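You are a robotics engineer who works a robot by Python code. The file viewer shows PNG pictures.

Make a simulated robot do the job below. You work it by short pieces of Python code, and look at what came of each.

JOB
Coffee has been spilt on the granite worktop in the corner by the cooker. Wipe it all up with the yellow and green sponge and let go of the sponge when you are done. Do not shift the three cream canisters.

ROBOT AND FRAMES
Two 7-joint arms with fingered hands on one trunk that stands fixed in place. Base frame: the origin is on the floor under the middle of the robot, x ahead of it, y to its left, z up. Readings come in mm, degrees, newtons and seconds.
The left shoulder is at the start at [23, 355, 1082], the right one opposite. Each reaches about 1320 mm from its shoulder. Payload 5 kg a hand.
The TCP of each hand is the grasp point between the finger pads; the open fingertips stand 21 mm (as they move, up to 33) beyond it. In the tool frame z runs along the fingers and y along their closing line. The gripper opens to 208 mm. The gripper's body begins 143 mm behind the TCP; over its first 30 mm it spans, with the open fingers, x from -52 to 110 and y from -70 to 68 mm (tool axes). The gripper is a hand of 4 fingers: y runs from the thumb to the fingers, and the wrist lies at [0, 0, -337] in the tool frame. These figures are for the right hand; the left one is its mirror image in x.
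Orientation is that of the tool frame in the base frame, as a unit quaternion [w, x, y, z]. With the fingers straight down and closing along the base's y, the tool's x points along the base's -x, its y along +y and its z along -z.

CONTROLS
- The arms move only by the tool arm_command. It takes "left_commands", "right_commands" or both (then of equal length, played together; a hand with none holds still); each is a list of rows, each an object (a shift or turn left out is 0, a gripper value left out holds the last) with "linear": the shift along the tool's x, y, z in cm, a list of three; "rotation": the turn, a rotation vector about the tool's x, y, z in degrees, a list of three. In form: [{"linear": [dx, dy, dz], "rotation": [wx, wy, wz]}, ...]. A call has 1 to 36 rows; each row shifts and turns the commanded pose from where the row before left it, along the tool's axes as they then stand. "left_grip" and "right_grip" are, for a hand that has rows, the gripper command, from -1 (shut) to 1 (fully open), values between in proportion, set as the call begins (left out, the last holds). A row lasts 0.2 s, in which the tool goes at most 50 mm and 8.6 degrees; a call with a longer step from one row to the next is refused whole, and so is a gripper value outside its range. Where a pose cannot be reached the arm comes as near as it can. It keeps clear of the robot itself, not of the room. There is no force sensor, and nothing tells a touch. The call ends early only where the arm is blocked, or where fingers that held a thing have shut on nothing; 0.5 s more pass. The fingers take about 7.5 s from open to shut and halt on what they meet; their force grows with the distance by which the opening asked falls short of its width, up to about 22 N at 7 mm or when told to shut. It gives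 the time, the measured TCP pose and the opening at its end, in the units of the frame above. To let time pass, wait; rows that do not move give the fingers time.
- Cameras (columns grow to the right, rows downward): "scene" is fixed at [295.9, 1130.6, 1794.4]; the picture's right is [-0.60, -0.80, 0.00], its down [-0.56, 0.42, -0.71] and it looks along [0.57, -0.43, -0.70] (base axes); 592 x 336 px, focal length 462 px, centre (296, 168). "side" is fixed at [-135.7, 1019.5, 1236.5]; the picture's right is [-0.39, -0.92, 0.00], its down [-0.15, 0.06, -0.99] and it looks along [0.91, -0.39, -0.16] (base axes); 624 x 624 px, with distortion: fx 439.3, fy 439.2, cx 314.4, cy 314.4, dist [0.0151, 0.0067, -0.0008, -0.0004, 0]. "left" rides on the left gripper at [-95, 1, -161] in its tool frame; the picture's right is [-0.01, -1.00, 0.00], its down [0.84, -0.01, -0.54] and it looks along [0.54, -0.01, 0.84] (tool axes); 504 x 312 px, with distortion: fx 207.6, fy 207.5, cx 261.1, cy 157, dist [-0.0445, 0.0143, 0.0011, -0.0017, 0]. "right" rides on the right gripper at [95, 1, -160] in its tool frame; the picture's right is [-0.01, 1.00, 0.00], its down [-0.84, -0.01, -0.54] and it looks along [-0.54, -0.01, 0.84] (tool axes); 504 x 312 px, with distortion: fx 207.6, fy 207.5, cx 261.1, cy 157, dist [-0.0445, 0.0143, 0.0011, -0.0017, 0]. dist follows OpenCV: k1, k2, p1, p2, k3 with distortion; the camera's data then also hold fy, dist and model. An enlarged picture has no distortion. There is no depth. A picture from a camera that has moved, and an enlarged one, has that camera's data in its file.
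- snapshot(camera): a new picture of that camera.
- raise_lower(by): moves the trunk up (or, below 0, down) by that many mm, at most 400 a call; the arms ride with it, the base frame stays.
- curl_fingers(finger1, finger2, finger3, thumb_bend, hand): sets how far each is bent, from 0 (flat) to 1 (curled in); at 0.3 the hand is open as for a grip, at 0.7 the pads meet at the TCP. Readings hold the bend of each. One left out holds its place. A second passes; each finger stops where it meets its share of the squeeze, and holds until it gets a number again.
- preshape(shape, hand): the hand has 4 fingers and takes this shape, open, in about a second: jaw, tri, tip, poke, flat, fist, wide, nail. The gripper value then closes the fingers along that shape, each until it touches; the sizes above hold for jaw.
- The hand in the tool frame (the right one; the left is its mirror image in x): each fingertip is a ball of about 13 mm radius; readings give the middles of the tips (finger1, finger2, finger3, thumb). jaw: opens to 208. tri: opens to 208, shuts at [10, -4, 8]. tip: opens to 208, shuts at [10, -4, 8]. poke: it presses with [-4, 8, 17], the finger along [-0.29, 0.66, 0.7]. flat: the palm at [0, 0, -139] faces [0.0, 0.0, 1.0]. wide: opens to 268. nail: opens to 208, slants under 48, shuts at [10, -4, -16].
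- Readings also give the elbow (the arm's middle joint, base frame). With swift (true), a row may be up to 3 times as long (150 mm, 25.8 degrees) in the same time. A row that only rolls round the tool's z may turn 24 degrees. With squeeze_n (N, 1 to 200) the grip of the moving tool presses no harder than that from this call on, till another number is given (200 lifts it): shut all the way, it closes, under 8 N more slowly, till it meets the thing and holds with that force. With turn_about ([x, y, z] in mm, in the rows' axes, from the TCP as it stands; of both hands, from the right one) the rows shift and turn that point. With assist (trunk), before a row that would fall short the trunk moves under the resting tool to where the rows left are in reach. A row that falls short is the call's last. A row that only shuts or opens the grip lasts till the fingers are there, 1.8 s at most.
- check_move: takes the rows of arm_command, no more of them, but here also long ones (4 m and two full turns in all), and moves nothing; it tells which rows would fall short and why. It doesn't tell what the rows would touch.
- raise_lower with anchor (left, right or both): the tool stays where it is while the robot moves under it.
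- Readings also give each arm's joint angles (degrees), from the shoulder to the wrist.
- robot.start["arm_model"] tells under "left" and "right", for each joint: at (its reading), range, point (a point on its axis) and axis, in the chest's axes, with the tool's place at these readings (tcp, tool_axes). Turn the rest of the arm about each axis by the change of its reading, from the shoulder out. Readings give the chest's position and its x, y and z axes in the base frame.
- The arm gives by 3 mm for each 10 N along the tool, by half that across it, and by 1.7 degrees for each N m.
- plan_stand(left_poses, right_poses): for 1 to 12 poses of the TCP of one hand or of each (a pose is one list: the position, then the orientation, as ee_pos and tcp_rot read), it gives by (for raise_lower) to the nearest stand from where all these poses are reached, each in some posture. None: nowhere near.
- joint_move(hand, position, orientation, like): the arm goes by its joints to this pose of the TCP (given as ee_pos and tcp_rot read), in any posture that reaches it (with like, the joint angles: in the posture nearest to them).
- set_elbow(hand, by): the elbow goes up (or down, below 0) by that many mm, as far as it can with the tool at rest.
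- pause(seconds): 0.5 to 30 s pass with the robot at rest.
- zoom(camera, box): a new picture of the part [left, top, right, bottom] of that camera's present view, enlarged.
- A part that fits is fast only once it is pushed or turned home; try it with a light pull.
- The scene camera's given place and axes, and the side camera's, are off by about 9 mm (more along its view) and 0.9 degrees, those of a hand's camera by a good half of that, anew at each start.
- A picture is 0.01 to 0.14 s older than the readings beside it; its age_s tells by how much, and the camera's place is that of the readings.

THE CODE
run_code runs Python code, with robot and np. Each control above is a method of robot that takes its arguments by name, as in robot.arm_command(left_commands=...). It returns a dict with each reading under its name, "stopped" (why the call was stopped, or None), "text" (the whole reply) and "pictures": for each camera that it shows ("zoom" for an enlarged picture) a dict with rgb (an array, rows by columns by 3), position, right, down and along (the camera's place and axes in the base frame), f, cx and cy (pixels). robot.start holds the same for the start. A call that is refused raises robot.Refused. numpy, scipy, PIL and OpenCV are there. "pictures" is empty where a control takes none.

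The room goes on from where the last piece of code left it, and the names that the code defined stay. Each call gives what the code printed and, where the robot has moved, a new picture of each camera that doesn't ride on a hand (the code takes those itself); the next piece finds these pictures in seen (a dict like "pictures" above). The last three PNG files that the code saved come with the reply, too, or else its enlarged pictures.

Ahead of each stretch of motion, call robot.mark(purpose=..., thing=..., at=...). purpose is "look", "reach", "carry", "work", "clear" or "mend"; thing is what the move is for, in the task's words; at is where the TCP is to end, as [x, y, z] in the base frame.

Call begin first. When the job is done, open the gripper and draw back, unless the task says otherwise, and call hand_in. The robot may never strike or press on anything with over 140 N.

Request:
begin()

```text
The code runs in /workdir/runs/start0.
time_s: 0.0
left_ee_pos: [443.9, 509.0, 1125.2]
left_tcp_rot: [0.0, -0.222, 0.975, 0.0]
left_opening: 207.5
left_shape: jaw
left_bend: [0.3, 0.3, 0.3, 0.3]
left_fingertips: [[-29.5, 116.7, 7.6], [28.1, 115.8, 8.3], [29.5, -117.3, 7.5], [-29.0, -117.0, 8.4]]
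left_joint angles: [2.1, 125.9, 25.9, 115.3, -46.0, 95.1, -28.9]
left_elbow: [48.8, 758.8, 1397.2]
right_ee_pos: [570.5, -0.0, 1140.0]
right_tcp_rot: [0.0, -0.22, 0.975, 0.0]
right_opening: 208.0
right_shape: jaw
right_bend: [0.3, 0.3, 0.3, 0.3]
right_fingertips: [[28.8, 116.4, 9.1], [-29.0, 115.7, 9.2], [-29.3, -115.6, 9.2], [29.1, -117.8, 8.9]]
right_joint angles: [110.3, 10.6, -68.2, 86.7, 109.9, -115.2, -31.1]
right_elbow: [495.7, -415.9, 1266.3]
trunk travel left (down, up): [-460.0, 161.0]
chest position: [1.6, -0.8, 1082.7]
chest axes: [[0.9999, 0.0, -0.0104], [0.0, 1.0, 0.0], [0.0104, 0.0, 0.9999]]
at 0 s; pictures: scene, side
```

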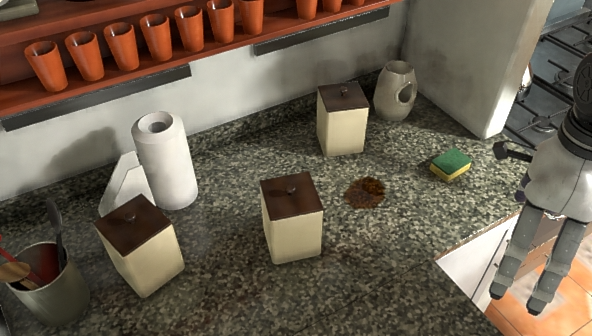

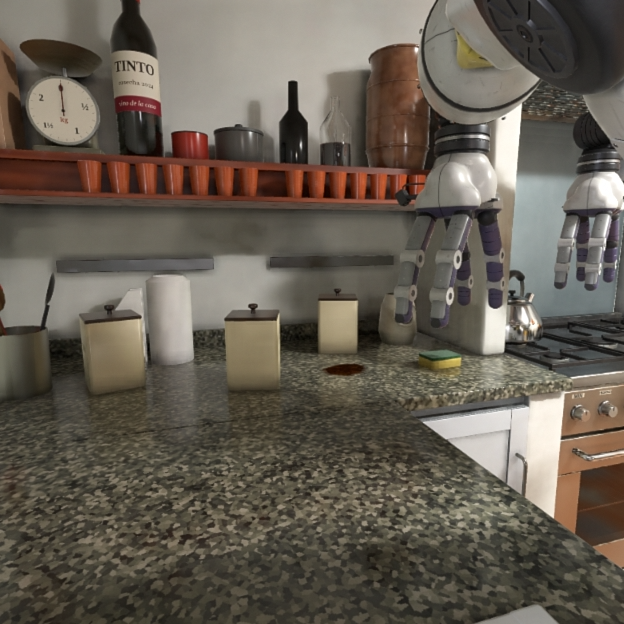

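```python
from PIL import Image
import json
print(robot.start.keys())
print(robot.start['arm_model'])
for k,v in robot.start['pictures'].items():
    print(k,{a:b for a,b in v.items() if a!='rgb'})
z1=robot.zoom(camera='scene',box=[330,130,490,220])
z2=robot.zoom(camera='side',box=[310,300,480,420])
for z in (z1,z2):
    print({a:(b if a!='rgb' else b.shape) for a,b in z['pictures']['zoom'].items()})
```

```text
dict_keys(['stopped', 'text', 'time_s', 'left_ee_pos', 'left_tcp_rot', 'left_opening', 'left_shape', 'left_bend', 'left_fingertips', 'left_joint angles', 'left_elbow', 'right_ee_pos', 'right_tcp_rot', 'right_opening', 'right_shape', 'right_bend', 'right_fingertips', 'right_joint angles', 'right_elbow', 'trunk travel left (down, up)', 'chest position', 'chest axes', 'pictures', 'arm_model'])
{'left': {'at': [2.07, 125.95, 25.95, 115.32, -46.01, 95.15, -28.93], 'range': [[-66.0, 170.0], [-23.0, 147.0], [-147.0, 147.0], [2.0, 144.0], [-164.0, 164.0], [-115.0, 115.0], [-172.0, 172.0]], 'point': [[20.0, 268.6, 0.0], [20.0, 355.3, 0.0], [16.8, 479.1, 89.7], [42.2, 758.3, 313.3], [177.4, 694.4, 354.0], [436.5, 509.4, 385.5], [437.1, 509.4, 330.5]], 'axis': [[0.0, -1.0, 0.0], [0.9993, 0.0, 0.0361], [0.0212, -0.8095, -0.5867], [0.4635, 0.5279, -0.7117], [-0.8098, 0.5784, -0.0984], [0.5807, 0.8141, 0.0062], [-0.0107, 0.0, 0.9999]], 'slides': [False, False, False, False, False, False, False], 'tcp': [440.1, 509.3, 48.3], 'tool_axes': [[-0.902, -0.4316, -0.0096], [-0.4315, 0.9021, -0.0047], [0.0107, 0.0, -0.9999]]}, 'right': {'at': [110.33, 10.59, -68.2, 86.71, 109.9, -115.17, -31.1], 'range': [[-66.0, 170.0], [-23.0, 147.0], [-147.0, 147.0], [2.0, 144.0], [-164.0, 164.0], [-115.0, 115.0], [-172.0, 172.0]], 'point': [[20.0, -268.6, 0.0], [20.0, -355.3, 0.0], [161.0, -383.4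, 52.2], [490.9, -415.0, 189.1], [537.7, -288.2, 265.1], [564.5, -0.1, 401.5], [565.1, -0.1, 346.5]], 'axis': [[0.0, -1.0, 0.0], [0.3473, 0.0, -0.9377], [0.9218, -0.1837, 0.3414], [-0.3865, -0.365, 0.847], [0.0839, 0.9007, 0.4263], [0.9952, -0.0975, 0.0102], [0.0103, 0.0002, -0.9999]], 'slides': [False, False, False, False, False, False, False], 'tcp': [568.0, 0.0, 64.3], 'tool_axes': [[-0.9025, -0.4306, -0.0094], [-0.4306, 0.9025, -0.0042], [0.0103, 0.0002, -0.9999]]}}
scene {'position': array([ 295.9, 1130.6, 1794.4]), 'right': array([-0.5984, -0.8012,  0.    ]), 'down': array([-0.561,  0.419, -0.714]), 'along': array([ 0.572 , -0.4273, -0.7002]), 'f': 461.6, 'cx': 296.0, 'cy': 168.0, 'age_s': 0.046}
right {'position': array([ 485.5,  -39.9, 1300.7]), 'right': array([-4.171e-01,  9.088e-01,  2.000e-04]), 'down': array([0.7661, 0.3515, 0.5381]), 'along': array([ 0.4889,  0.2246, -0.8429]), 'f': 207.6, 'cx': 261.1, 'cy': 157.0, 'fy': 207.5, 'dist': array([-0.0445,  0.0143,  0.0011, -0.0017,  0.    ]), 'model': 'radial', 'age_s': 0.032}
left {'position': array([ 527.9,  550.8, 1286.6]), 'right': array([ 0.4449, -0.8956, -0.0014]), 'down': array([-0.7541, -0.3753,  0.539 ]), 'along': array([-0.4832, -0.2387, -0.8423]), 'f': 207.6, 'cx': 261.1, 'cy': 157.0, 'fy': 207.5, 'dist': array([-0.0445,  0.0143,  0.0011, -0.0017,  0.    ]), 'model': 'radial', 'age_s': 0.034}
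side {'position': array([-135.7, 1019.5, 1236.5]), 'right': array([-0.3934, -0.9194,  0.    ]), 'down': array([-0.1451,  0.0621, -0.9875]), 'along': array([ 0.9078, -0.3885, -0.1578]), 'f': 439.3, 'cx': 314.4, 'cy': 314.4, 'fy': 439.2, 'dist': array([ 0.0151,  0.0067, -0.0008, -0.0004,  0.    ]), 'model': 'radial', 'age_s': 0.029}
{'position': array([ 295.9, 1130.6, 1794.4]), 'right': array([-0.5984, -0.8012,  0.    ]), 'down': array([-0.561,  0.419, -0.714]), 'along': array([ 0.572 , -0.4273, -0.7002]), 'f': 1707.8, 'cx': -125.8, 'cy': 142.1, 'age_s': 0.046, 'rgb': (336, 592, 3)}
{'position': array([-135.7, 1019.5, 1236.5]), 'right': array([-0.3934, -0.9194,  0.    ]), 'down': array([-0.1451,  0.0621, -0.9875]), 'along': array([ 0.9078, -0.3885, -0.1578]), 'f': 1615.1, 'cx': 16.1, 'cy': 144.3, 'age_s': 0.029, 'rgb': (624, 624, 3)}
at 0 s; pictures: 002_zoom.png, 003_zoom.png
```

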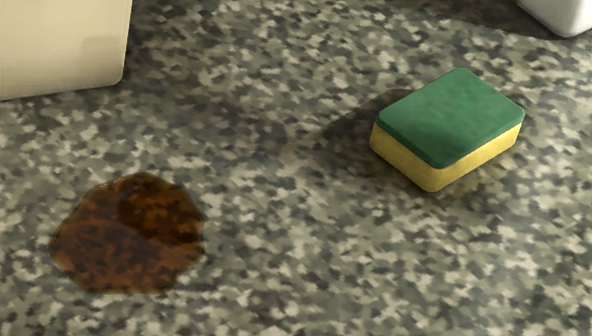

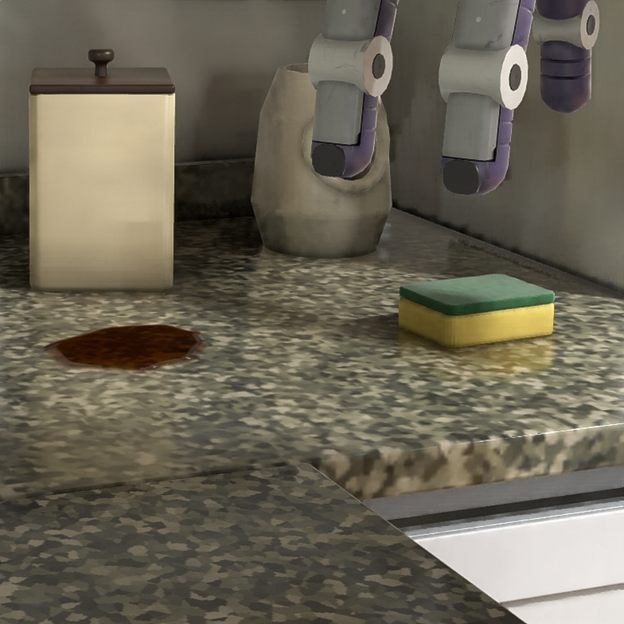

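```python
import cv2
from scipy.spatial.transform import Rotation as Rot
def ray(c,u,v):
    if 'dist' in c:
        K=np.array([[c['f'],0,c['cx']],[0,c['fy'],c['cy']],[0,0,1]])
        p=cv2.undistortPoints(np.array([[[u,v]]],float),K,np.array(c['dist']))[0,0]
    else: p=[(u-c['cx'])/c['f'],(v-c['cy'])/c['f']]
    d=c['right']*p[0]+c['down']*p[1]+c['along']
    return np.array(c['position'],float),d/np.linalg.norm(d)
def tri(*rs):
    A=np.zeros((3,3));b=np.zeros(3)
    for o,d in rs:
        M=np.eye(3)-np.outer(d,d);A+=M;b+=M@o
    p=np.linalg.solve(A,b)
    return p.round(1),[round(np.linalg.norm(np.cross(p-o,d)),1) for o,d in rs]
def onz(c,u,v,z):
    o,d=ray(c,u,v);return (o+d*(z-o[2])/d[2]).round(1)
def proj(c,p):
    q=np.array(p,float)-c['position'];x=q@c['right']/(q@c['along']);y=q@c['down']/(q@c['along'])
    if 'dist' in c:
        k1,k2,p1,p2,k3=c['dist'];r=x*x+y*y;s=1+k1*r+k2*r*r+k3*r**3
        x,y=x*s+2*p1*x*y+p2*(r+2*x*x),y*s+p1*(r+2*y*y)+2*p2*x*y
    return np.array([c['cx']+c['f']*x,c['cy']+c.get('fy',c['f'])*y])
a=z1['pictures']['zoom'];b=z2['pictures']['zoom']
for n,p,q in [('top near',(439,165),(447,309)),('top left',(376,117),(399,286)),('top far',(462,67),(498,273)),('top right',(526,112),(556,293)),('bot near',(434,193),(449,348)),('spill',(128,234),(127,347)),('canister br',(122,83),(173,289))]:
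    print(n,tri(ray(a,*p),ray(b,*q)))
S=robot.start['pictures']
for k in ('left','right'):
    Image.fromarray(S[k]['rgb']).resize((1008,624),Image.LANCZOS).save(k+'.png')
Image.fromarray(S['scene']['rgb']).resize((1184,672),Image.LANCZOS).save('sc.png')
```

```text
top near (array([730.8, 324. , 954.1]), [np.float64(5.1), np.float64(5.1)])
top left (array([787.8, 322.9, 956.4]), [np.float64(4.0), np.float64(4.0)])
top far (array([784.7, 236.2, 959. ]), [np.float64(5.3), np.float64(5.3)])
top right (array([727.4, 233.9, 956.7]), [np.float64(4.3), np.float64(4.3)])
bot near (array([728.6, 322.6, 927.1]), [np.float64(5.2), np.float64(5.2)])
spill (array([830.8, 517.5, 922.3]), [np.float64(4.6), np.float64(4.6)])
canister br (array([943.2, 420.1, 927.9]), [np.float64(4.5), np.float64(4.5)])
at 0 s; pictures: left.png, right.png, sc.png
```

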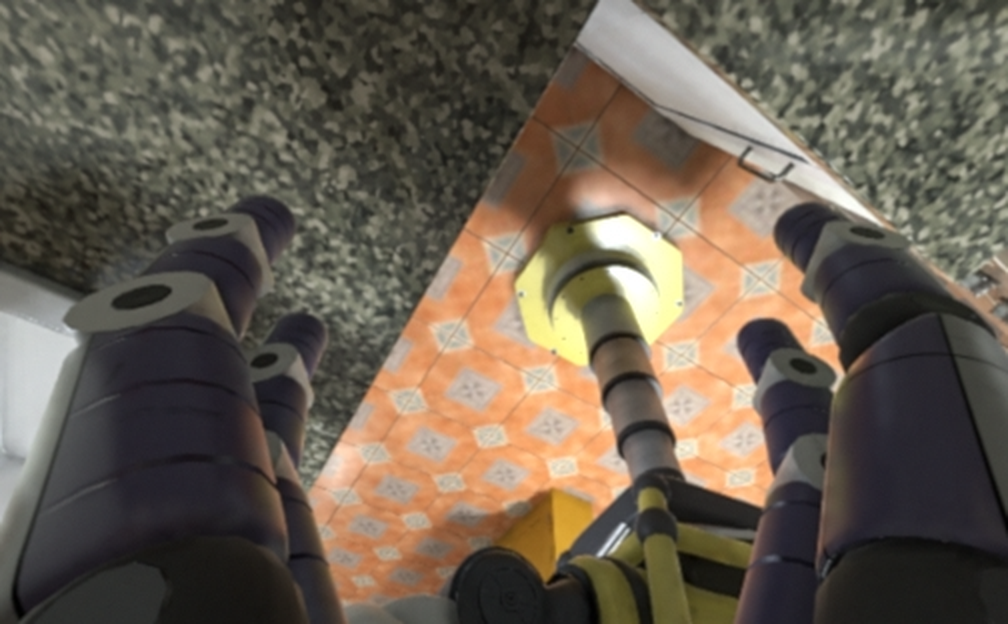

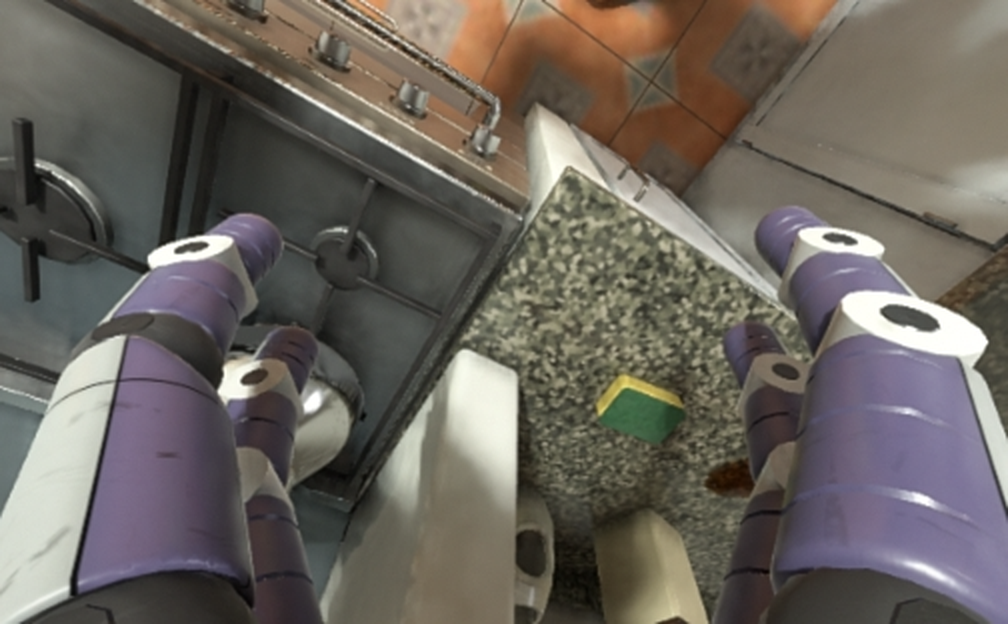

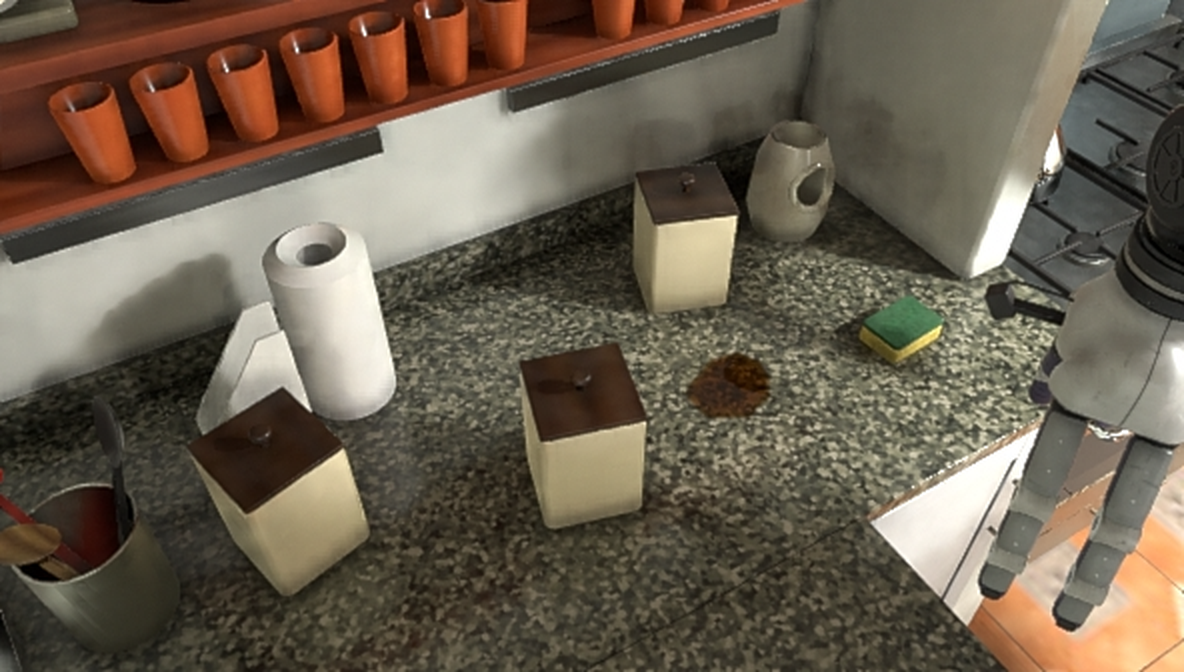

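```python
z3=robot.zoom(camera='right',box=[280,170,400,260])
z4=robot.zoom(camera='scene',box=[160,150,400,336])
z5=robot.zoom(camera='scene',box=[280,60,520,260])
```

```text
at 0 s; pictures: 004_zoom.png, 005_zoom.png, 006_zoom.png
```

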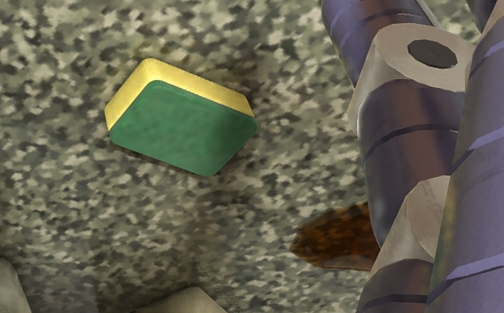

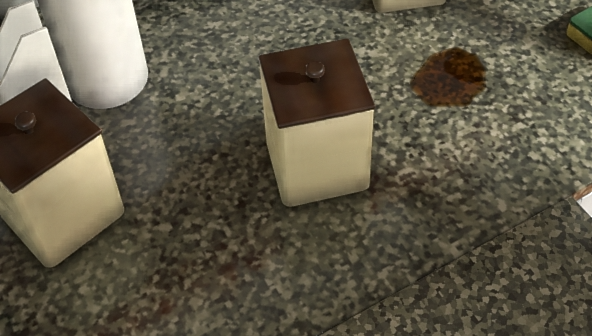

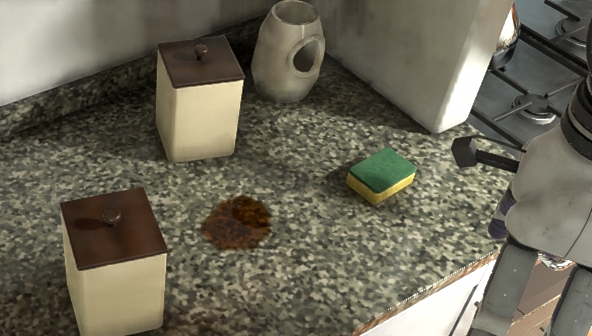

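```python
c=z3['pictures']['zoom']
for n,p,q,r in [('top near',(439,167),(447,309),(260,121)),('top left',(374,117),(399,286),(211,179)),('top far',(462,66),(498,273),(104,138)),('top right',(527,112),(556,293),(152,80)),('spill tip',(207,222),(207,343),(290,247))]:
    print(n,tri(ray(a,*p),ray(b,*q),ray(c,*r)),tri(ray(a,*p),ray(c,*r)),tri(ray(b,*q),ray(c,*r)))
sc=S['scene'];sd=S['side']
Z=922
print('spill',[onz(a,*p,Z) for p in [(50,246),(88,192),(140,171),(185,188),(207,222),(202,258),(165,291),(85,293)]])
print('can far base',[onz(sc,p[0]/2,p[1]/2,Z) for p in [(650,313),(728,305),(634,262)]])
print('can mid base',[onz(sc,p[0]/2,p[1]/2,Z) for p in [(547,530),(642,510)]])
print('can far top',tri(ray(sc,654/2,223/2),ray(b,30,85)),tri(ray(sc,738/2,212/2),ray(b,176,85)))
print('can far top',[onz(sc,p[0]/2,p[1]/2,1075) for p in [(654,223),(738,212),(715,163),(636,171)]])
print('can mid top',[onz(sc,p[0]/2,p[1]/2,1075) for p in [(540,441),(646,420),(616,343),(520,361)]])
print('wall',[onz(sc,p[0]/2,p[1]/2,Z) for p in [(968,279),(1004,263),(835,183)]])
print('edge',[onz(sc,p[0]/2,p[1]/2,Z) for p in [(868,519),(1035,422),(1000,665)]])
print('shelf',tri(ray(sc,508/2,92/2),ray(sd,270,257)),tri(ray(sc,381/2,128/2),ray(sd,214,258)))
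print('tint',onz(sc,225,290,Z),proj(sd,onz(sc,225,290,Z)))
z6=robot.zoom(camera='side',box=[60,300,320,500])
z7=robot.zoom(camera='side',box=[340,0,624,400])
```

```text
top near (array([742.6, 307.4, 940.2]), [np.float64(6.9), np.float64(11.6), np.float64(6.6)]) (array([739.2, 301.4, 936.5]), [np.float64(1.4), np.float64(1.4)]) (array([748.2, 308.8, 938.8]), [np.float64(8.4), np.float64(8.4)])
top left (array([803.6, 305.9, 943.4]), [np.float64(7.0), np.float64(9.3), np.float64(4.8)]) (array([801. , 301.2, 940.1]), [np.float64(2.9), np.float64(2.9)]) (array([809.6, 306.5, 942.7]), [np.float64(5.9), np.float64(5.9)])
top far (array([802.6, 211.8, 942.9]), [np.float64(8.2), np.float64(13.1), np.float64(7.0)]) (array([798.5, 205.5, 939.1]), [np.float64(2.0), np.float64(2.0)]) (array([810.2, 212.8, 941. ]), [np.float64(9.1), np.float64(9.1)])
top right (array([740.3, 213.1, 942.5]), [np.float64(6.6), np.float64(12.0), np.float64(6.9)]) (array([736.8, 207.5, 938.5]), [np.float64(1.2), np.float64(1.2)]) (array([745.8, 213.8, 941.3]), [np.float64(8.9), np.float64(8.9)])
spill tip (array([846.3, 440.3, 908.9]), [np.float64(28.0), np.float64(8.1), np.float64(24.5)]) (array([842.9, 434.5, 909.5]), [np.float64(25.8), np.float64(25.8)]) (array([869.5, 439.8, 910.1]), [np.float64(6.5), np.float64(6.5)])
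spill [array([854.6, 562.5, 922. ]), array([877.5, 507.1, 922. ]), array([870.8, 463.2, 922. ]), array([839.2, 449.3, 922. ]), array([806.2, 460.1, 922. ]), array([784.2, 486.6, 922. ]), array([777.8, 527.4, 922. ]), array([808.6, 571.5, 922. ])]
can far base [array([997. , 506.6, 922. ]), array([944.4, 408.9, 922. ]), array([1096.1,  455.8,  922. ])]
can mid base [array([791.8, 822.6, 922. ]), array([749.3, 721.2, 922. ])]
can far top (array([ 987.4,  522.8, 1088.2]), [np.float64(4.6), np.float64(4.6)]) (array([ 941.6,  422. , 1088.2]), [np.float64(3.6), np.float64(3.6)])
can far top [array([1000.8,  505.6, 1075. ]), array([ 953.9,  404.1, 1075. ]), array([1054.7,  352.6, 1075. ]), array([1104.7,  451.7, 1075. ])]
can mid top [array([ 794.8,  822.6, 1075. ]), array([ 752.8,  720.6, 1075. ]), array([ 858.9,  677. , 1075. ]), array([ 899.3,  777.2, 1075. ])]
wall [array([778.5,  94.2, 922. ]), array([769.3,  22.1, 922. ]), array([1056.7,   69.7,  922. ])]
edge [array([588.1, 525.6, 922. ]), array([560.6, 251.4, 922. ]), array([394.2, 553. , 922. ])]
shelf (array([1196.1,  595.7, 1198.9]), [np.float64(5.4), np.float64(5.4)]) (array([1218. ,  763.9, 1197.3]), [np.float64(7.2), np.float64(7.2)])
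tint [802.1 940.9 922. ] [174.17101089 394.49417731]
at 0 s; pictures: 007_zoom.png, 008_zoom.png
```

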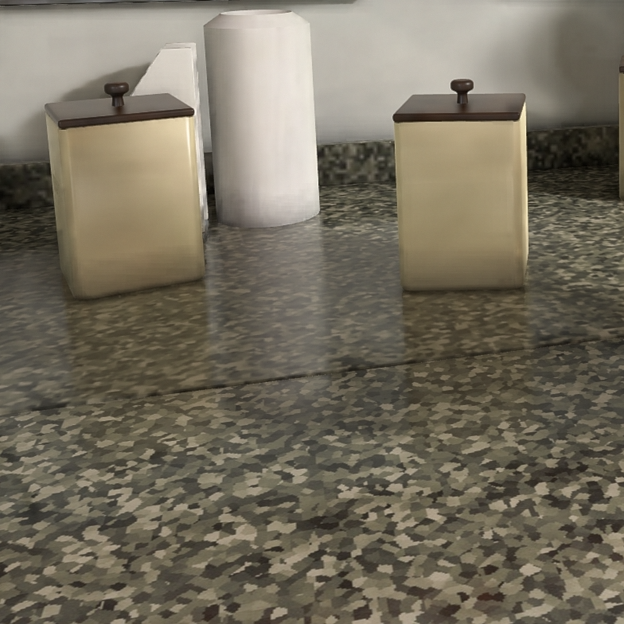

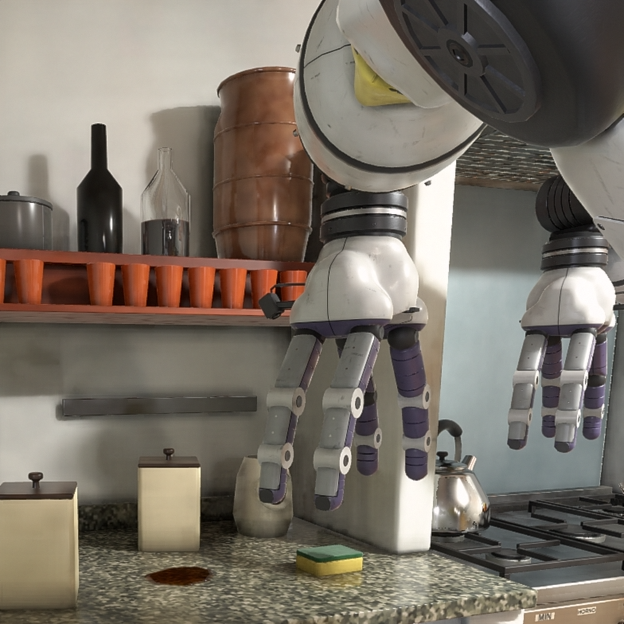

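```python
def q2R(q): return Rot.from_quat([q[1],q[2],q[3],q[0]])
def R2q(R):
    q=R.as_quat();return [q[3],q[0],q[1],q[2]]
def down(yaw): return Rot.from_euler('z',yaw,degrees=True)*q2R([0,0,1,0])
st=robot.start
def tips(r,h): return np.array(r[h+'_ee_pos'])+q2R(r[h+'_tcp_rot']).apply(np.array(r[h+'_fingertips']))
def overlay(z,pts,name,rad=13,s=2):
    c=z['pictures']['zoom'] if 'pictures' in z else z
    im=cv2.resize(np.ascontiguousarray(c['rgb']),None,fx=s,fy=s,interpolation=cv2.INTER_CUBIC)
    for p in pts:
        uv=proj(c,p)*s; d=(np.array(p)-c['position'])@c['along']
        cv2.circle(im,(int(uv[0]),int(uv[1])),max(2,int(rad*c['f']/d*s)),(255,0,0),1)
    Image.fromarray(im).save(name)
zl=robot.zoom(camera='side',box=[385,220,515,350]);overlay(zl,tips(st,'left'),'a.png',s=1.5)
zr=robot.zoom(camera='side',box=[520,200,624,304]);overlay(zr,tips(st,'right'),'b.png',s=1.5)
zs=robot.zoom(camera='scene',box=[452,250,592,330]);overlay(zs,tips(st,'left'),'c.png')
def rows_from(p0,R0,poses):
    rows=[];p=np.array(p0,float);R=R0
    for pn,Rn in poses:
        rows.append({'linear':(R.inv().apply(np.array(pn)-p)/10).tolist(),'rotation':(R.inv()*Rn).as_rotvec(degrees=True).tolist()})
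        p=np.array(pn,float);R=Rn
    return rows
P0=np.array(st['left_ee_pos']);R0=q2R(st['left_tcp_rot'])
print((R0*down(0).inv()).as_rotvec(degrees=True))
print(robot.check_move(left_commands=rows_from(P0,R0,[([768,260,1040],down(90)),([768,260,945],down(90)),([800,440,960],down(90)),([890,470,945],down(90)),([880,560,945],down(90)),([780,560,945],down(90))]))['text'])
```

```text
[ 0.          0.         25.65424685]
left hand would fall short: row 1, 2 (row 1: joint 1, 2 at its end (1 is at the shoulder); short by 25.0 mm and 4.0 degrees; another posture of the arm reaches the last pose; with assist the robot looks for a place from which the rows are in reach)
left fingertips at the last pose, as now bent (base frame): [[662.0, 589.0, 938.0], [662.0, 531.0, 938.0], [896.0, 531.0, 938.0], [896.0, 589.0, 938.0]]
at 0 s; pictures: scene, side, a.png, b.png, c.png
```

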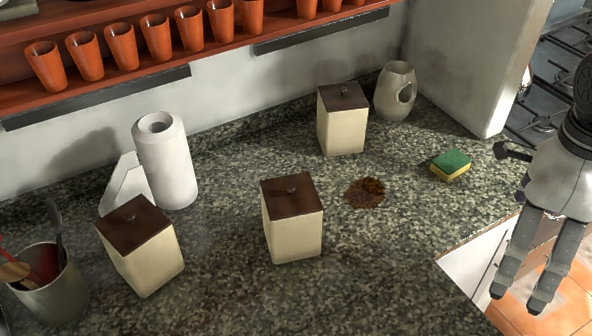

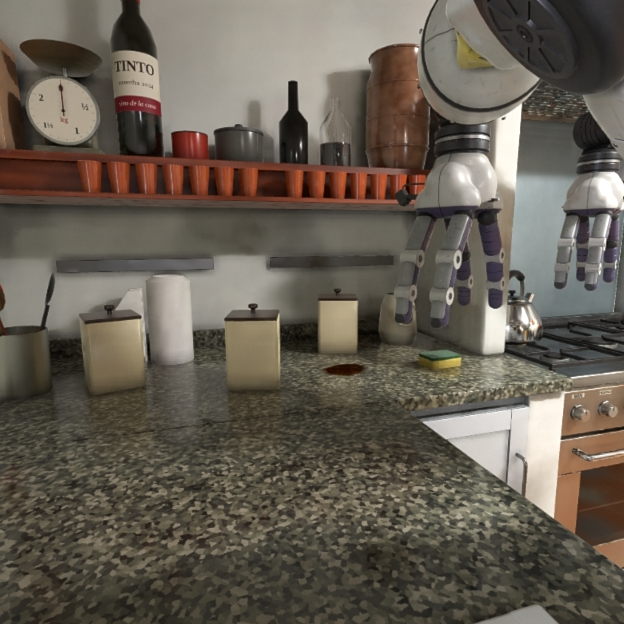

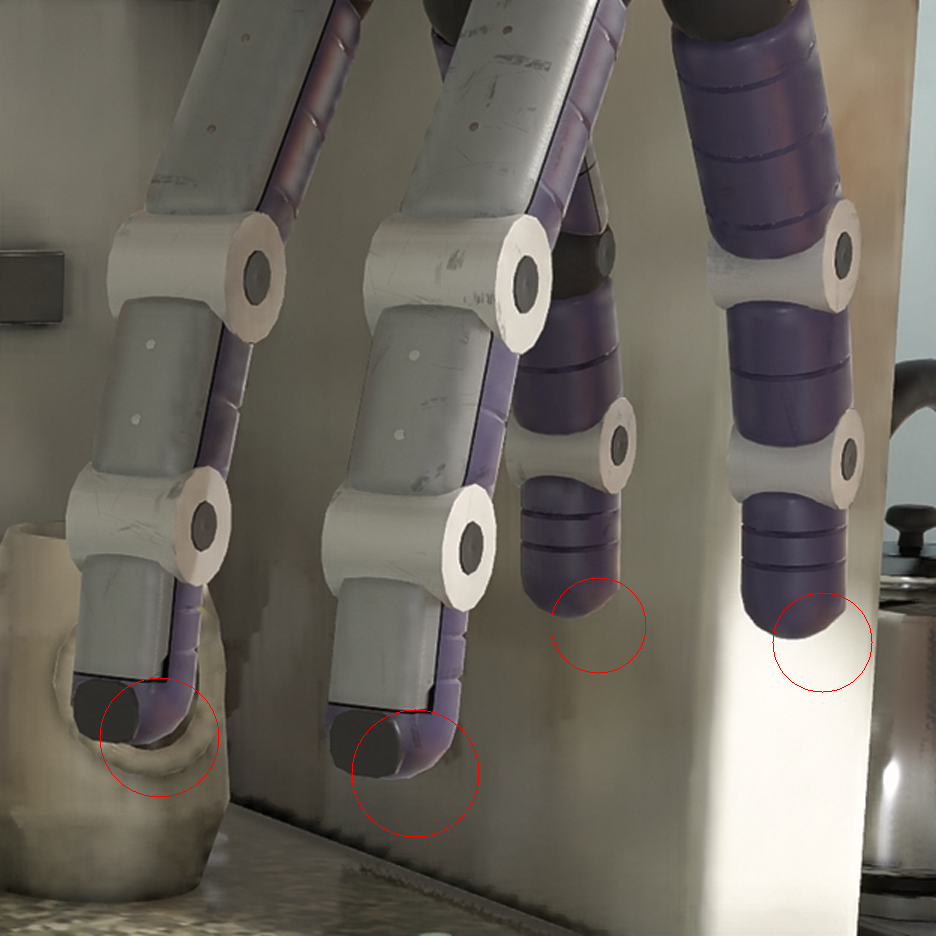

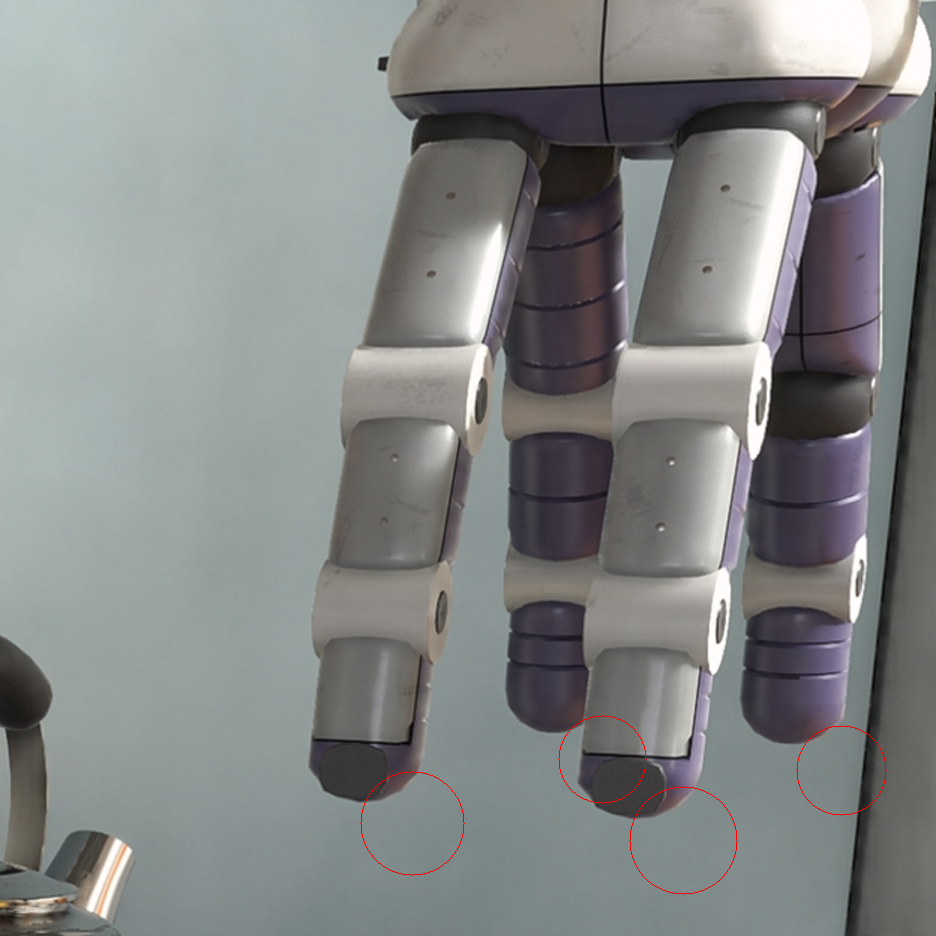

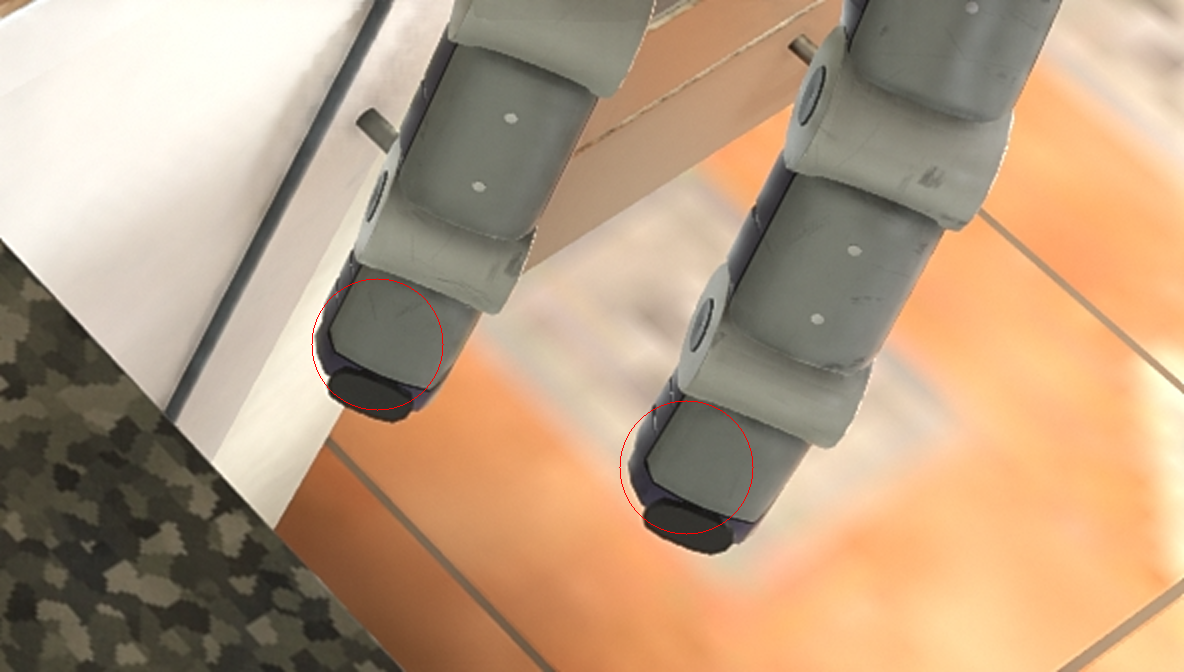

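```python
from scipy.optimize import least_squares
AM=st['arm_model']['left']
CH=np.array(st['chest position']);CA=np.array(st['chest axes']).T
def fk(q,AM=AM,CH=CH,CA=CA):
    R=np.eye(3);t=np.zeros(3);pts=[]
    for i in range(7):
        p=np.array(AM['point'][i]);ax=np.array(AM['axis'][i]);ax=ax/np.linalg.norm(ax)
        pts.append(R@p+t)
        Ri=Rot.from_rotvec(ax*np.radians(q[i]-AM['at'][i])).as_matrix()
        t=R@(p-Ri@p)+t;R=R@Ri
    return CH+CA@(R@np.array(AM['tcp'])+t),Rot.from_matrix(CA@R@np.array(AM['tool_axes']).T),[CH+CA@p for p in pts]
q0=np.array(AM['at']);print(fk(q0)[0],fk(q0)[2][3])
lo,hi=np.array(AM['range']).T
def ik(p,R,qi,w=0.02):
    def f(q):
        pp,RR,_=fk(q);return np.r_[pp-p,(RR*R.inv()).as_rotvec(degrees=True)*5,w*(q-qi)]
    r=least_squares(f,np.clip(qi,lo+.1,hi-.1),bounds=(lo,hi));return r.x,np.linalg.norm(r.fun[:6])
np.set_printoptions(suppress=True,precision=1,linewidth=160)
for tgt in ([768,260,1040],[768,260,945],[840,500,945]):
    print(tgt)
    q,e=ik(np.array(tgt),down(90),q0);print('near',q,round(e,1),fk(q)[2][3])
    for j2 in (20,40,60,80,100,120,140):
      for qi in ([100,j2,-60,80,90,-100,0],[100,j2,-60,80,-90,100,0],[-50,j2,90,80,-60,100,0]):
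        q,e=ik(np.array(tgt),down(90),np.array(qi,float),w=np.array([.002,.2,.002,.002,.002,.002,.002]))
        if e<1 and abs(q[1]-j2)<8: print(q,round(e,1),fk(q)[2][3])
```

```text
[ 442.15831  508.5     1126.41813] [  47.0541   757.5     1395.52979]
[768, 260, 1040]
near [-66.  147.   87.4  81.3 -72.  100.9  49.9] 13.5 [ 433.1  600.9 1258.7]
[768, 260, 945]
near [-66.  147.   77.2  84.9 -70.7  91.5  50. ] 3.8 [ 435.2  601.6 1252.4]
[ 105.5   33.1  -89.9   84.   101.7  -99.4 -128.1] 0.0 [ 453.6  601.7 1197.7]
[105.5  33.1 -89.9  84.  -78.3  99.4  51.9] 0.0 [ 453.6  601.8 1197.8]
[840, 500, 945]
near [-51.  147.   40.   67.9 -50.6  80.9  17.3] 0.0 [ 384.4  612.  1333.6]
[  90.9   40.   -64.9   67.9   80.1 -113.5 -154.1] 0.0 [ 433.4  656.3 1100.7]
[ 90.9  40.  -64.8  67.9 -99.9 113.5  25.9] 0.0 [ 433.5  656.3 1100.5]
[-62.3 140.   64.8  67.9 -68.5  91.5  23.6] 0.0 [ 395.5  656.3 1256.1]
at 0 s; pictures: none, as the robot has not moved
```

```python
def margin(q): return min((q-lo).min(),(hi-q).min())
for tgt in ([768,260,1040],[768,260,945],[840,500,945],[700,340,1100],[680,380,1080]):
    print(tgt)
    for j2 in (0,10,20,30,40,50):
        q,e=ik(np.array(tgt),down(90),np.array([115,j2,-70,80,-60,95,40.]),w=np.array([.002,.2,.002,.002,.002,.002,.002]))
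        if e<1 and abs(q[1]-j2)<8: print(q,round(e,1),fk(q)[2][3],round(margin(q)))
for tgt,j2 in (([768,260,1040],25),([700,340,1100],30)):
    qt,e=ik(np.array(tgt),down(90),np.array([115,j2,-70,80,-60,95,40.]),w=np.array([.002,.2,.002,.002,.002,.002,.002]))
    print(qt)
    for s in np.linspace(0,1,11):
        p,R,pts=fk(q0+s*(qt-q0));print(p,np.round(R.apply([0,0,100])),pts[3],pts[5])
print(robot.plan_stand(left_poses=[[768,260,1040]+R2q(down(90)),[768,260,945]+R2q(down(90)),[880,560,945]+R2q(down(90))])['text'])
```

```text
[768, 260, 1040]
[105.2  30.  -78.6  78.2 -80.8 110.7  51.1] 0.0 [ 464.3  577.9 1205.6] 4
[768, 260, 945]
[ 89.5  30.  -64.7  84.  -93.8 114.5  53. ] 0.0 [ 479.9  580.3 1089.7] 1
[105.6  33.1 -90.   84.  -78.3  99.4  51.9] 0.0 [ 453.5  601.8 1198. ] 16
[840, 500, 945]
[ 131.5   30.1 -147.    67.9  -44.6   78.    14.7] 0.0 [ 382.9  592.6 1354.2] 0
[ 91.   40.  -64.9  67.9 -99.8 113.4  25.9] 0.0 [ 433.3  656.4 1100.9] 2
[104.3  42.3 -90.   67.9 -84.  102.3  26.3] 0.1 [ 412.2  669.8 1177.8] 13
[700, 340, 1100]
[ 151.7   24.2 -147.    86.4  -34.8   80.9   28.4] 0.0 [ 277.2  544.8 1481.8] 0
[ 146.5   30.  -136.1   86.4  -43.5   85.9   34.7] 0.0 [ 298.   587.2 1443.7] 11
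[120.9  40.  -94.1  86.4 -67.3 106.6  48.9] 0.0 [ 380.3  654.  1289.1] 8
[680, 380, 1080]
[ 152.6   30.  -146.5   91.3  -39.5   80.5   29.7] 0.0 [ 261.1  591.7 1466.4] 1
[ 140.7   40.  -124.8   91.3  -54.    91.5   40. ] 0.0 [ 300.8  658.8 1383.3] 22
[117.5  45.4 -90.   91.3 -70.  108.4  49.1] 0.0 [ 364.   691.5 1256.4] 7
[100.7  29.  -71.1  78.2 -85.6 115.   51.7]
[ 442.2  508.5 1126.4] [   0.   -0. -100.] [  47.1  757.5 1395.5] [ 442.1  508.6 1463.6]
[ 449.2  584.6 1121.9] [  7. -13. -99.] [  10.5  807.  1319.6] [ 424.9  626.9 1455.6]
[ 460.8  639.  1093.4] [ 12. -25. -96.] [   2.1  841.8 1234.9] [ 420.4  722.4 1417.7]
[ 485.   664.4 1050.3] [ 14. -36. -92.] [  23.1  860.7 1152. ] [ 439.   785.3 1361.7]
[ 524.   657.9 1005. ] [ 12. -45. -89.] [  71.   863.  1080.9] [ 483.5  809.2 1303.6]
[574.1 621.4 968.6] [  7. -50. -86.] [ 139.9  848.8 1030.3] [ 548.9  791.7 1258.6]
[627.8 560.9 948.7] [  1. -52. -86.] [ 221.2  818.6 1006.4] [ 623.9  734.7 1237.6]
[677.6 485.2 947.5] [ -5. -47. -88.] [ 304.9  773.7 1011.7] [ 694.2  643.8 1244.6]
[718.3 404.3 963.9] [ -8. -37. -93.] [ 380.8  715.9 1045.2] [ 746.5  527.6 1276.4]
[748.1 327.1 995.1] [ -7. -20. -98.] [ 439.8  647.3 1102.3] [ 771.9  396.2 1324.3]
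[ 768.  260. 1040.] [  -0.    0. -100.] [ 475.1  570.4 1175.9] [ 767.9  260.  1377.2]
[ 146.5   30.  -136.1   86.4  -43.5   85.9   34.7]
[ 442.2  508.5 1126.4] [   0.   -0. -100.] [  47.1  757.5 1395.5] [ 442.1  508.6 1463.6]
[ 438.7  572.6 1111.7] [  6. -21. -97.] [  -6.7  808.3 1315.5] [ 417.8  644.7 1440.4]
[ 449.7  600.4 1076.3] [ 10. -42. -90.] [ -18.7  843.6 1224.5] [ 414.6  741.4 1380.6]
[ 479.7  587.9 1036.8] [ 10. -59. -80.] [  11.2  861.9 1141.7] [ 446.2  785.8 1307.8]
[ 522.3  539.3 1007.4] [  4. -70. -72.] [  75.   862.6 1084.4] [ 508.5  774.7 1248.5]
[565.2 466.  993.9] [ -6. -74. -67.] [ 158.   846.6 1064.8] [ 583.9  715.5 1220. ]
[599.1 385.8 993.1] [-15. -71. -69.] [ 242.3  815.3 1087.3] [ 651.2  624.6 1225.4]
[623.2 318.4 998.4] [-22. -61. -76.] [ 309.9  771.1 1148.6] [ 696.5  523.  1256.2]
[ 645.1  282.  1009.2] [-21. -44. -87.] [ 346.4  716.7 1238.5] [ 717.2  431.9 1302.5]
[ 672.   288.3 1036.5] [-14. -24. -96.] [ 343.2  654.6 1342.4] [ 717.7  368.2 1360.9]
[ 700.  340. 1100.] [  -0.    0. -100.] [ 298.   587.2 1443.7] [ 699.9  340.1 1437.2]
by: 100.0
at 0 s; pictures: scene, side
```

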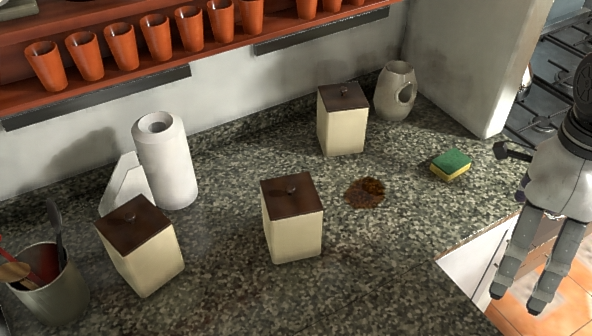

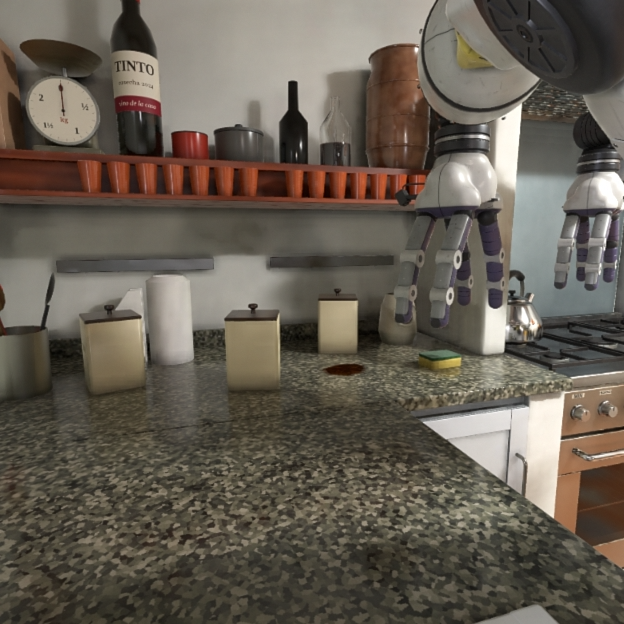

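```python
def best(p,R,dz):
    p=np.array(p,float)-[0,0,dz];out=None
    for m in (0,1,2,3,4,6,8,10,14):
        def f(q):
            pp,RR,_=fk(q);return np.r_[pp-p,(RR*R.inv()).as_rotvec(degrees=True)*5]
        r=least_squares(f,np.clip([-55,140,60,80,-60,90,40],lo+m+.1,hi-m-.1),bounds=(lo+m,hi-m))
        e=np.linalg.norm(r.fun)
        if e>0.3:
            if out is None: out=('short',round(e,1),r.x)
            break
        out=(m,r.x)
    return out
for dz in (-100,0,60,100,160):
    print('dz',dz)
    for t in ([768,260,1040],[768,260,990],[768,260,945],[840,420,945],[880,470,945],[790,560,945]):
        print('  ',t,best(t,down(90),dz))
```

```text
dz -100
   [768, 260, 1040] ('short', np.float64(34.1), array([-60.9, 147. ,  90. ,  77.8, -69.5, 104.7,  48.4]))
   [768, 260, 990] ('short', np.float64(22.9), array([-64.2, 147. ,  90. ,  79.6, -71.4, 103.6,  49.4]))
   [768, 260, 945] ('short', np.float64(14.3), array([-66. , 147. ,  88. ,  81.2, -72.1, 101.3,  49.9]))
   [840, 420, 945] (1, array([-63.2, 146. ,  77.8,  63.2, -71.9, 102.2,  28.8]))
   [880, 470, 945] ('short', np.float64(6.4), array([-66. , 147. ,  80.8,  53.8, -76.4, 103.5,  21. ]))
   [790, 560, 945] (10, array([-49.8, 137. ,  56. ,  69. , -62.4,  95.8,  18.9]))
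dz 0
   [768, 260, 1040] ('short', np.float64(13.5), array([-66. , 147. ,  87.4,  81.3, -72. , 100.9,  49.9]))
   [768, 260, 990] ('short', np.float64(7.0), array([-66. , 147. ,  82. ,  83.1, -71.2,  96.2,  50. ]))
   [768, 260, 945] ('short', np.float64(3.8), array([-66. , 147. ,  77.2,  84.9, -70.7,  91.5,  50. ]))
   [840, 420, 945] (2, array([-60.7, 145. ,  62.2,  70.2, -64.7,  88.7,  29.2]))
   [880, 470, 945] (0, array([-63.1, 146.9,  61.6,  59.3, -64.6,  90.3,  20.8]))
   [790, 560, 945] (10, array([-48.9, 137. ,  44.1,  75.7, -58.5,  83.6,  19. ]))
dz 60
   [768, 260, 1040] ('short', np.float64(6.1), array([-66. , 147. ,  80.9,  83.5, -71.1,  95.2,  50. ]))
   [768, 260, 990] ('short', np.float64(3.4), array([-66. , 147. ,  75.6,  85.5, -70.5,  89.9,  50.1]))
   [768, 260, 945] ('short', np.float64(3.7), array([-66. , 147. ,  70.8,  87.3, -70.3,  84.7,  50.2]))
   [840, 420, 945] (2, array([-61.5, 145. ,  56.9,  72.9, -63.5,  82.3,  29.4]))
   [880, 470, 945] (0, array([-64.3, 146.4,  57. ,  62.3, -63.1,  84.4,  21.4]))
   [790, 560, 945] (10, array([-55.2, 133.7,  49.8,  78.3, -64.6,  82. ,  21.9]))
dz 100
   [768, 260, 1040] ('short', np.float64(3.7), array([-66. , 147. ,  76.6,  85.1, -70.6,  91. ,  50. ]))
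   [768, 260, 990] ('short', np.float64(3.5), array([-66. , 147. ,  71.3,  87.1, -70.3,  85.3,  50.2]))
   [768, 260, 945] ('short', np.float64(6.2), array([-66. , 147. ,  66.5,  89. , -70.2,  79.8,  50.3]))
   [840, 420, 945] (2, array([-62.9, 145. ,  54.8,  74.2, -63.6,  78.8,  29.8]))
   [880, 470, 945] (0, array([-64.5, 147. ,  52.3,  63.7, -60.7,  79.7,  21.1]))
   [790, 560, 945] (10, array([-55.4, 134.5,  45.3,  79.5, -63.2,  77.1,  21.6]))
dz 160
   [768, 260, 1040] ('short', np.float64(3.9), array([-66. , 147. ,  70.2,  87.5, -70.2,  84.1,  50.2]))
   [768, 260, 990] ('short', np.float64(7.6), array([-66. , 147. ,  65. ,  89.6, -70.2,  77.9,  50.4]))
   [768, 260, 945] ('short', np.float64(13.8), array([-66. , 147. ,  60.3,  91.6, -70.4,  71.9,  50.7]))
   [840, 420, 945] (1, array([-64.4, 146. ,  50.1,  75.3, -62.5,  72.7,  29.7]))
   [880, 470, 945] ('short', np.float64(3.6), array([-66. , 147. ,  48.1,  66.1, -59.6,  73.3,  21.4]))
   [790, 560, 945] (10, array([-56. , 136.7,  38. ,  80.5, -60.1,  69.3,  20.6]))
at 0 s; pictures: none, as the robot has not moved
```

```python
hz={}
for h in ('left','right'):
    ims=[]
    for i,box in enumerate(([50,90,210,189],[320,90,480,189])):
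        z=robot.zoom(camera=h,box=box);hz[h,i]=z['pictures']['zoom']
        overlay(z,tips(st,h),'t.png',s=1.5);ims.append(np.array(Image.open('t.png')))
    Image.fromarray(np.hstack(ims)).save(h+'_tips.png')
import os;os.remove('t.png')
print(ims[0].shape)
```

```text
(470, 756, 3)
at 0 s; pictures: left_tips.png, right_tips.png
```

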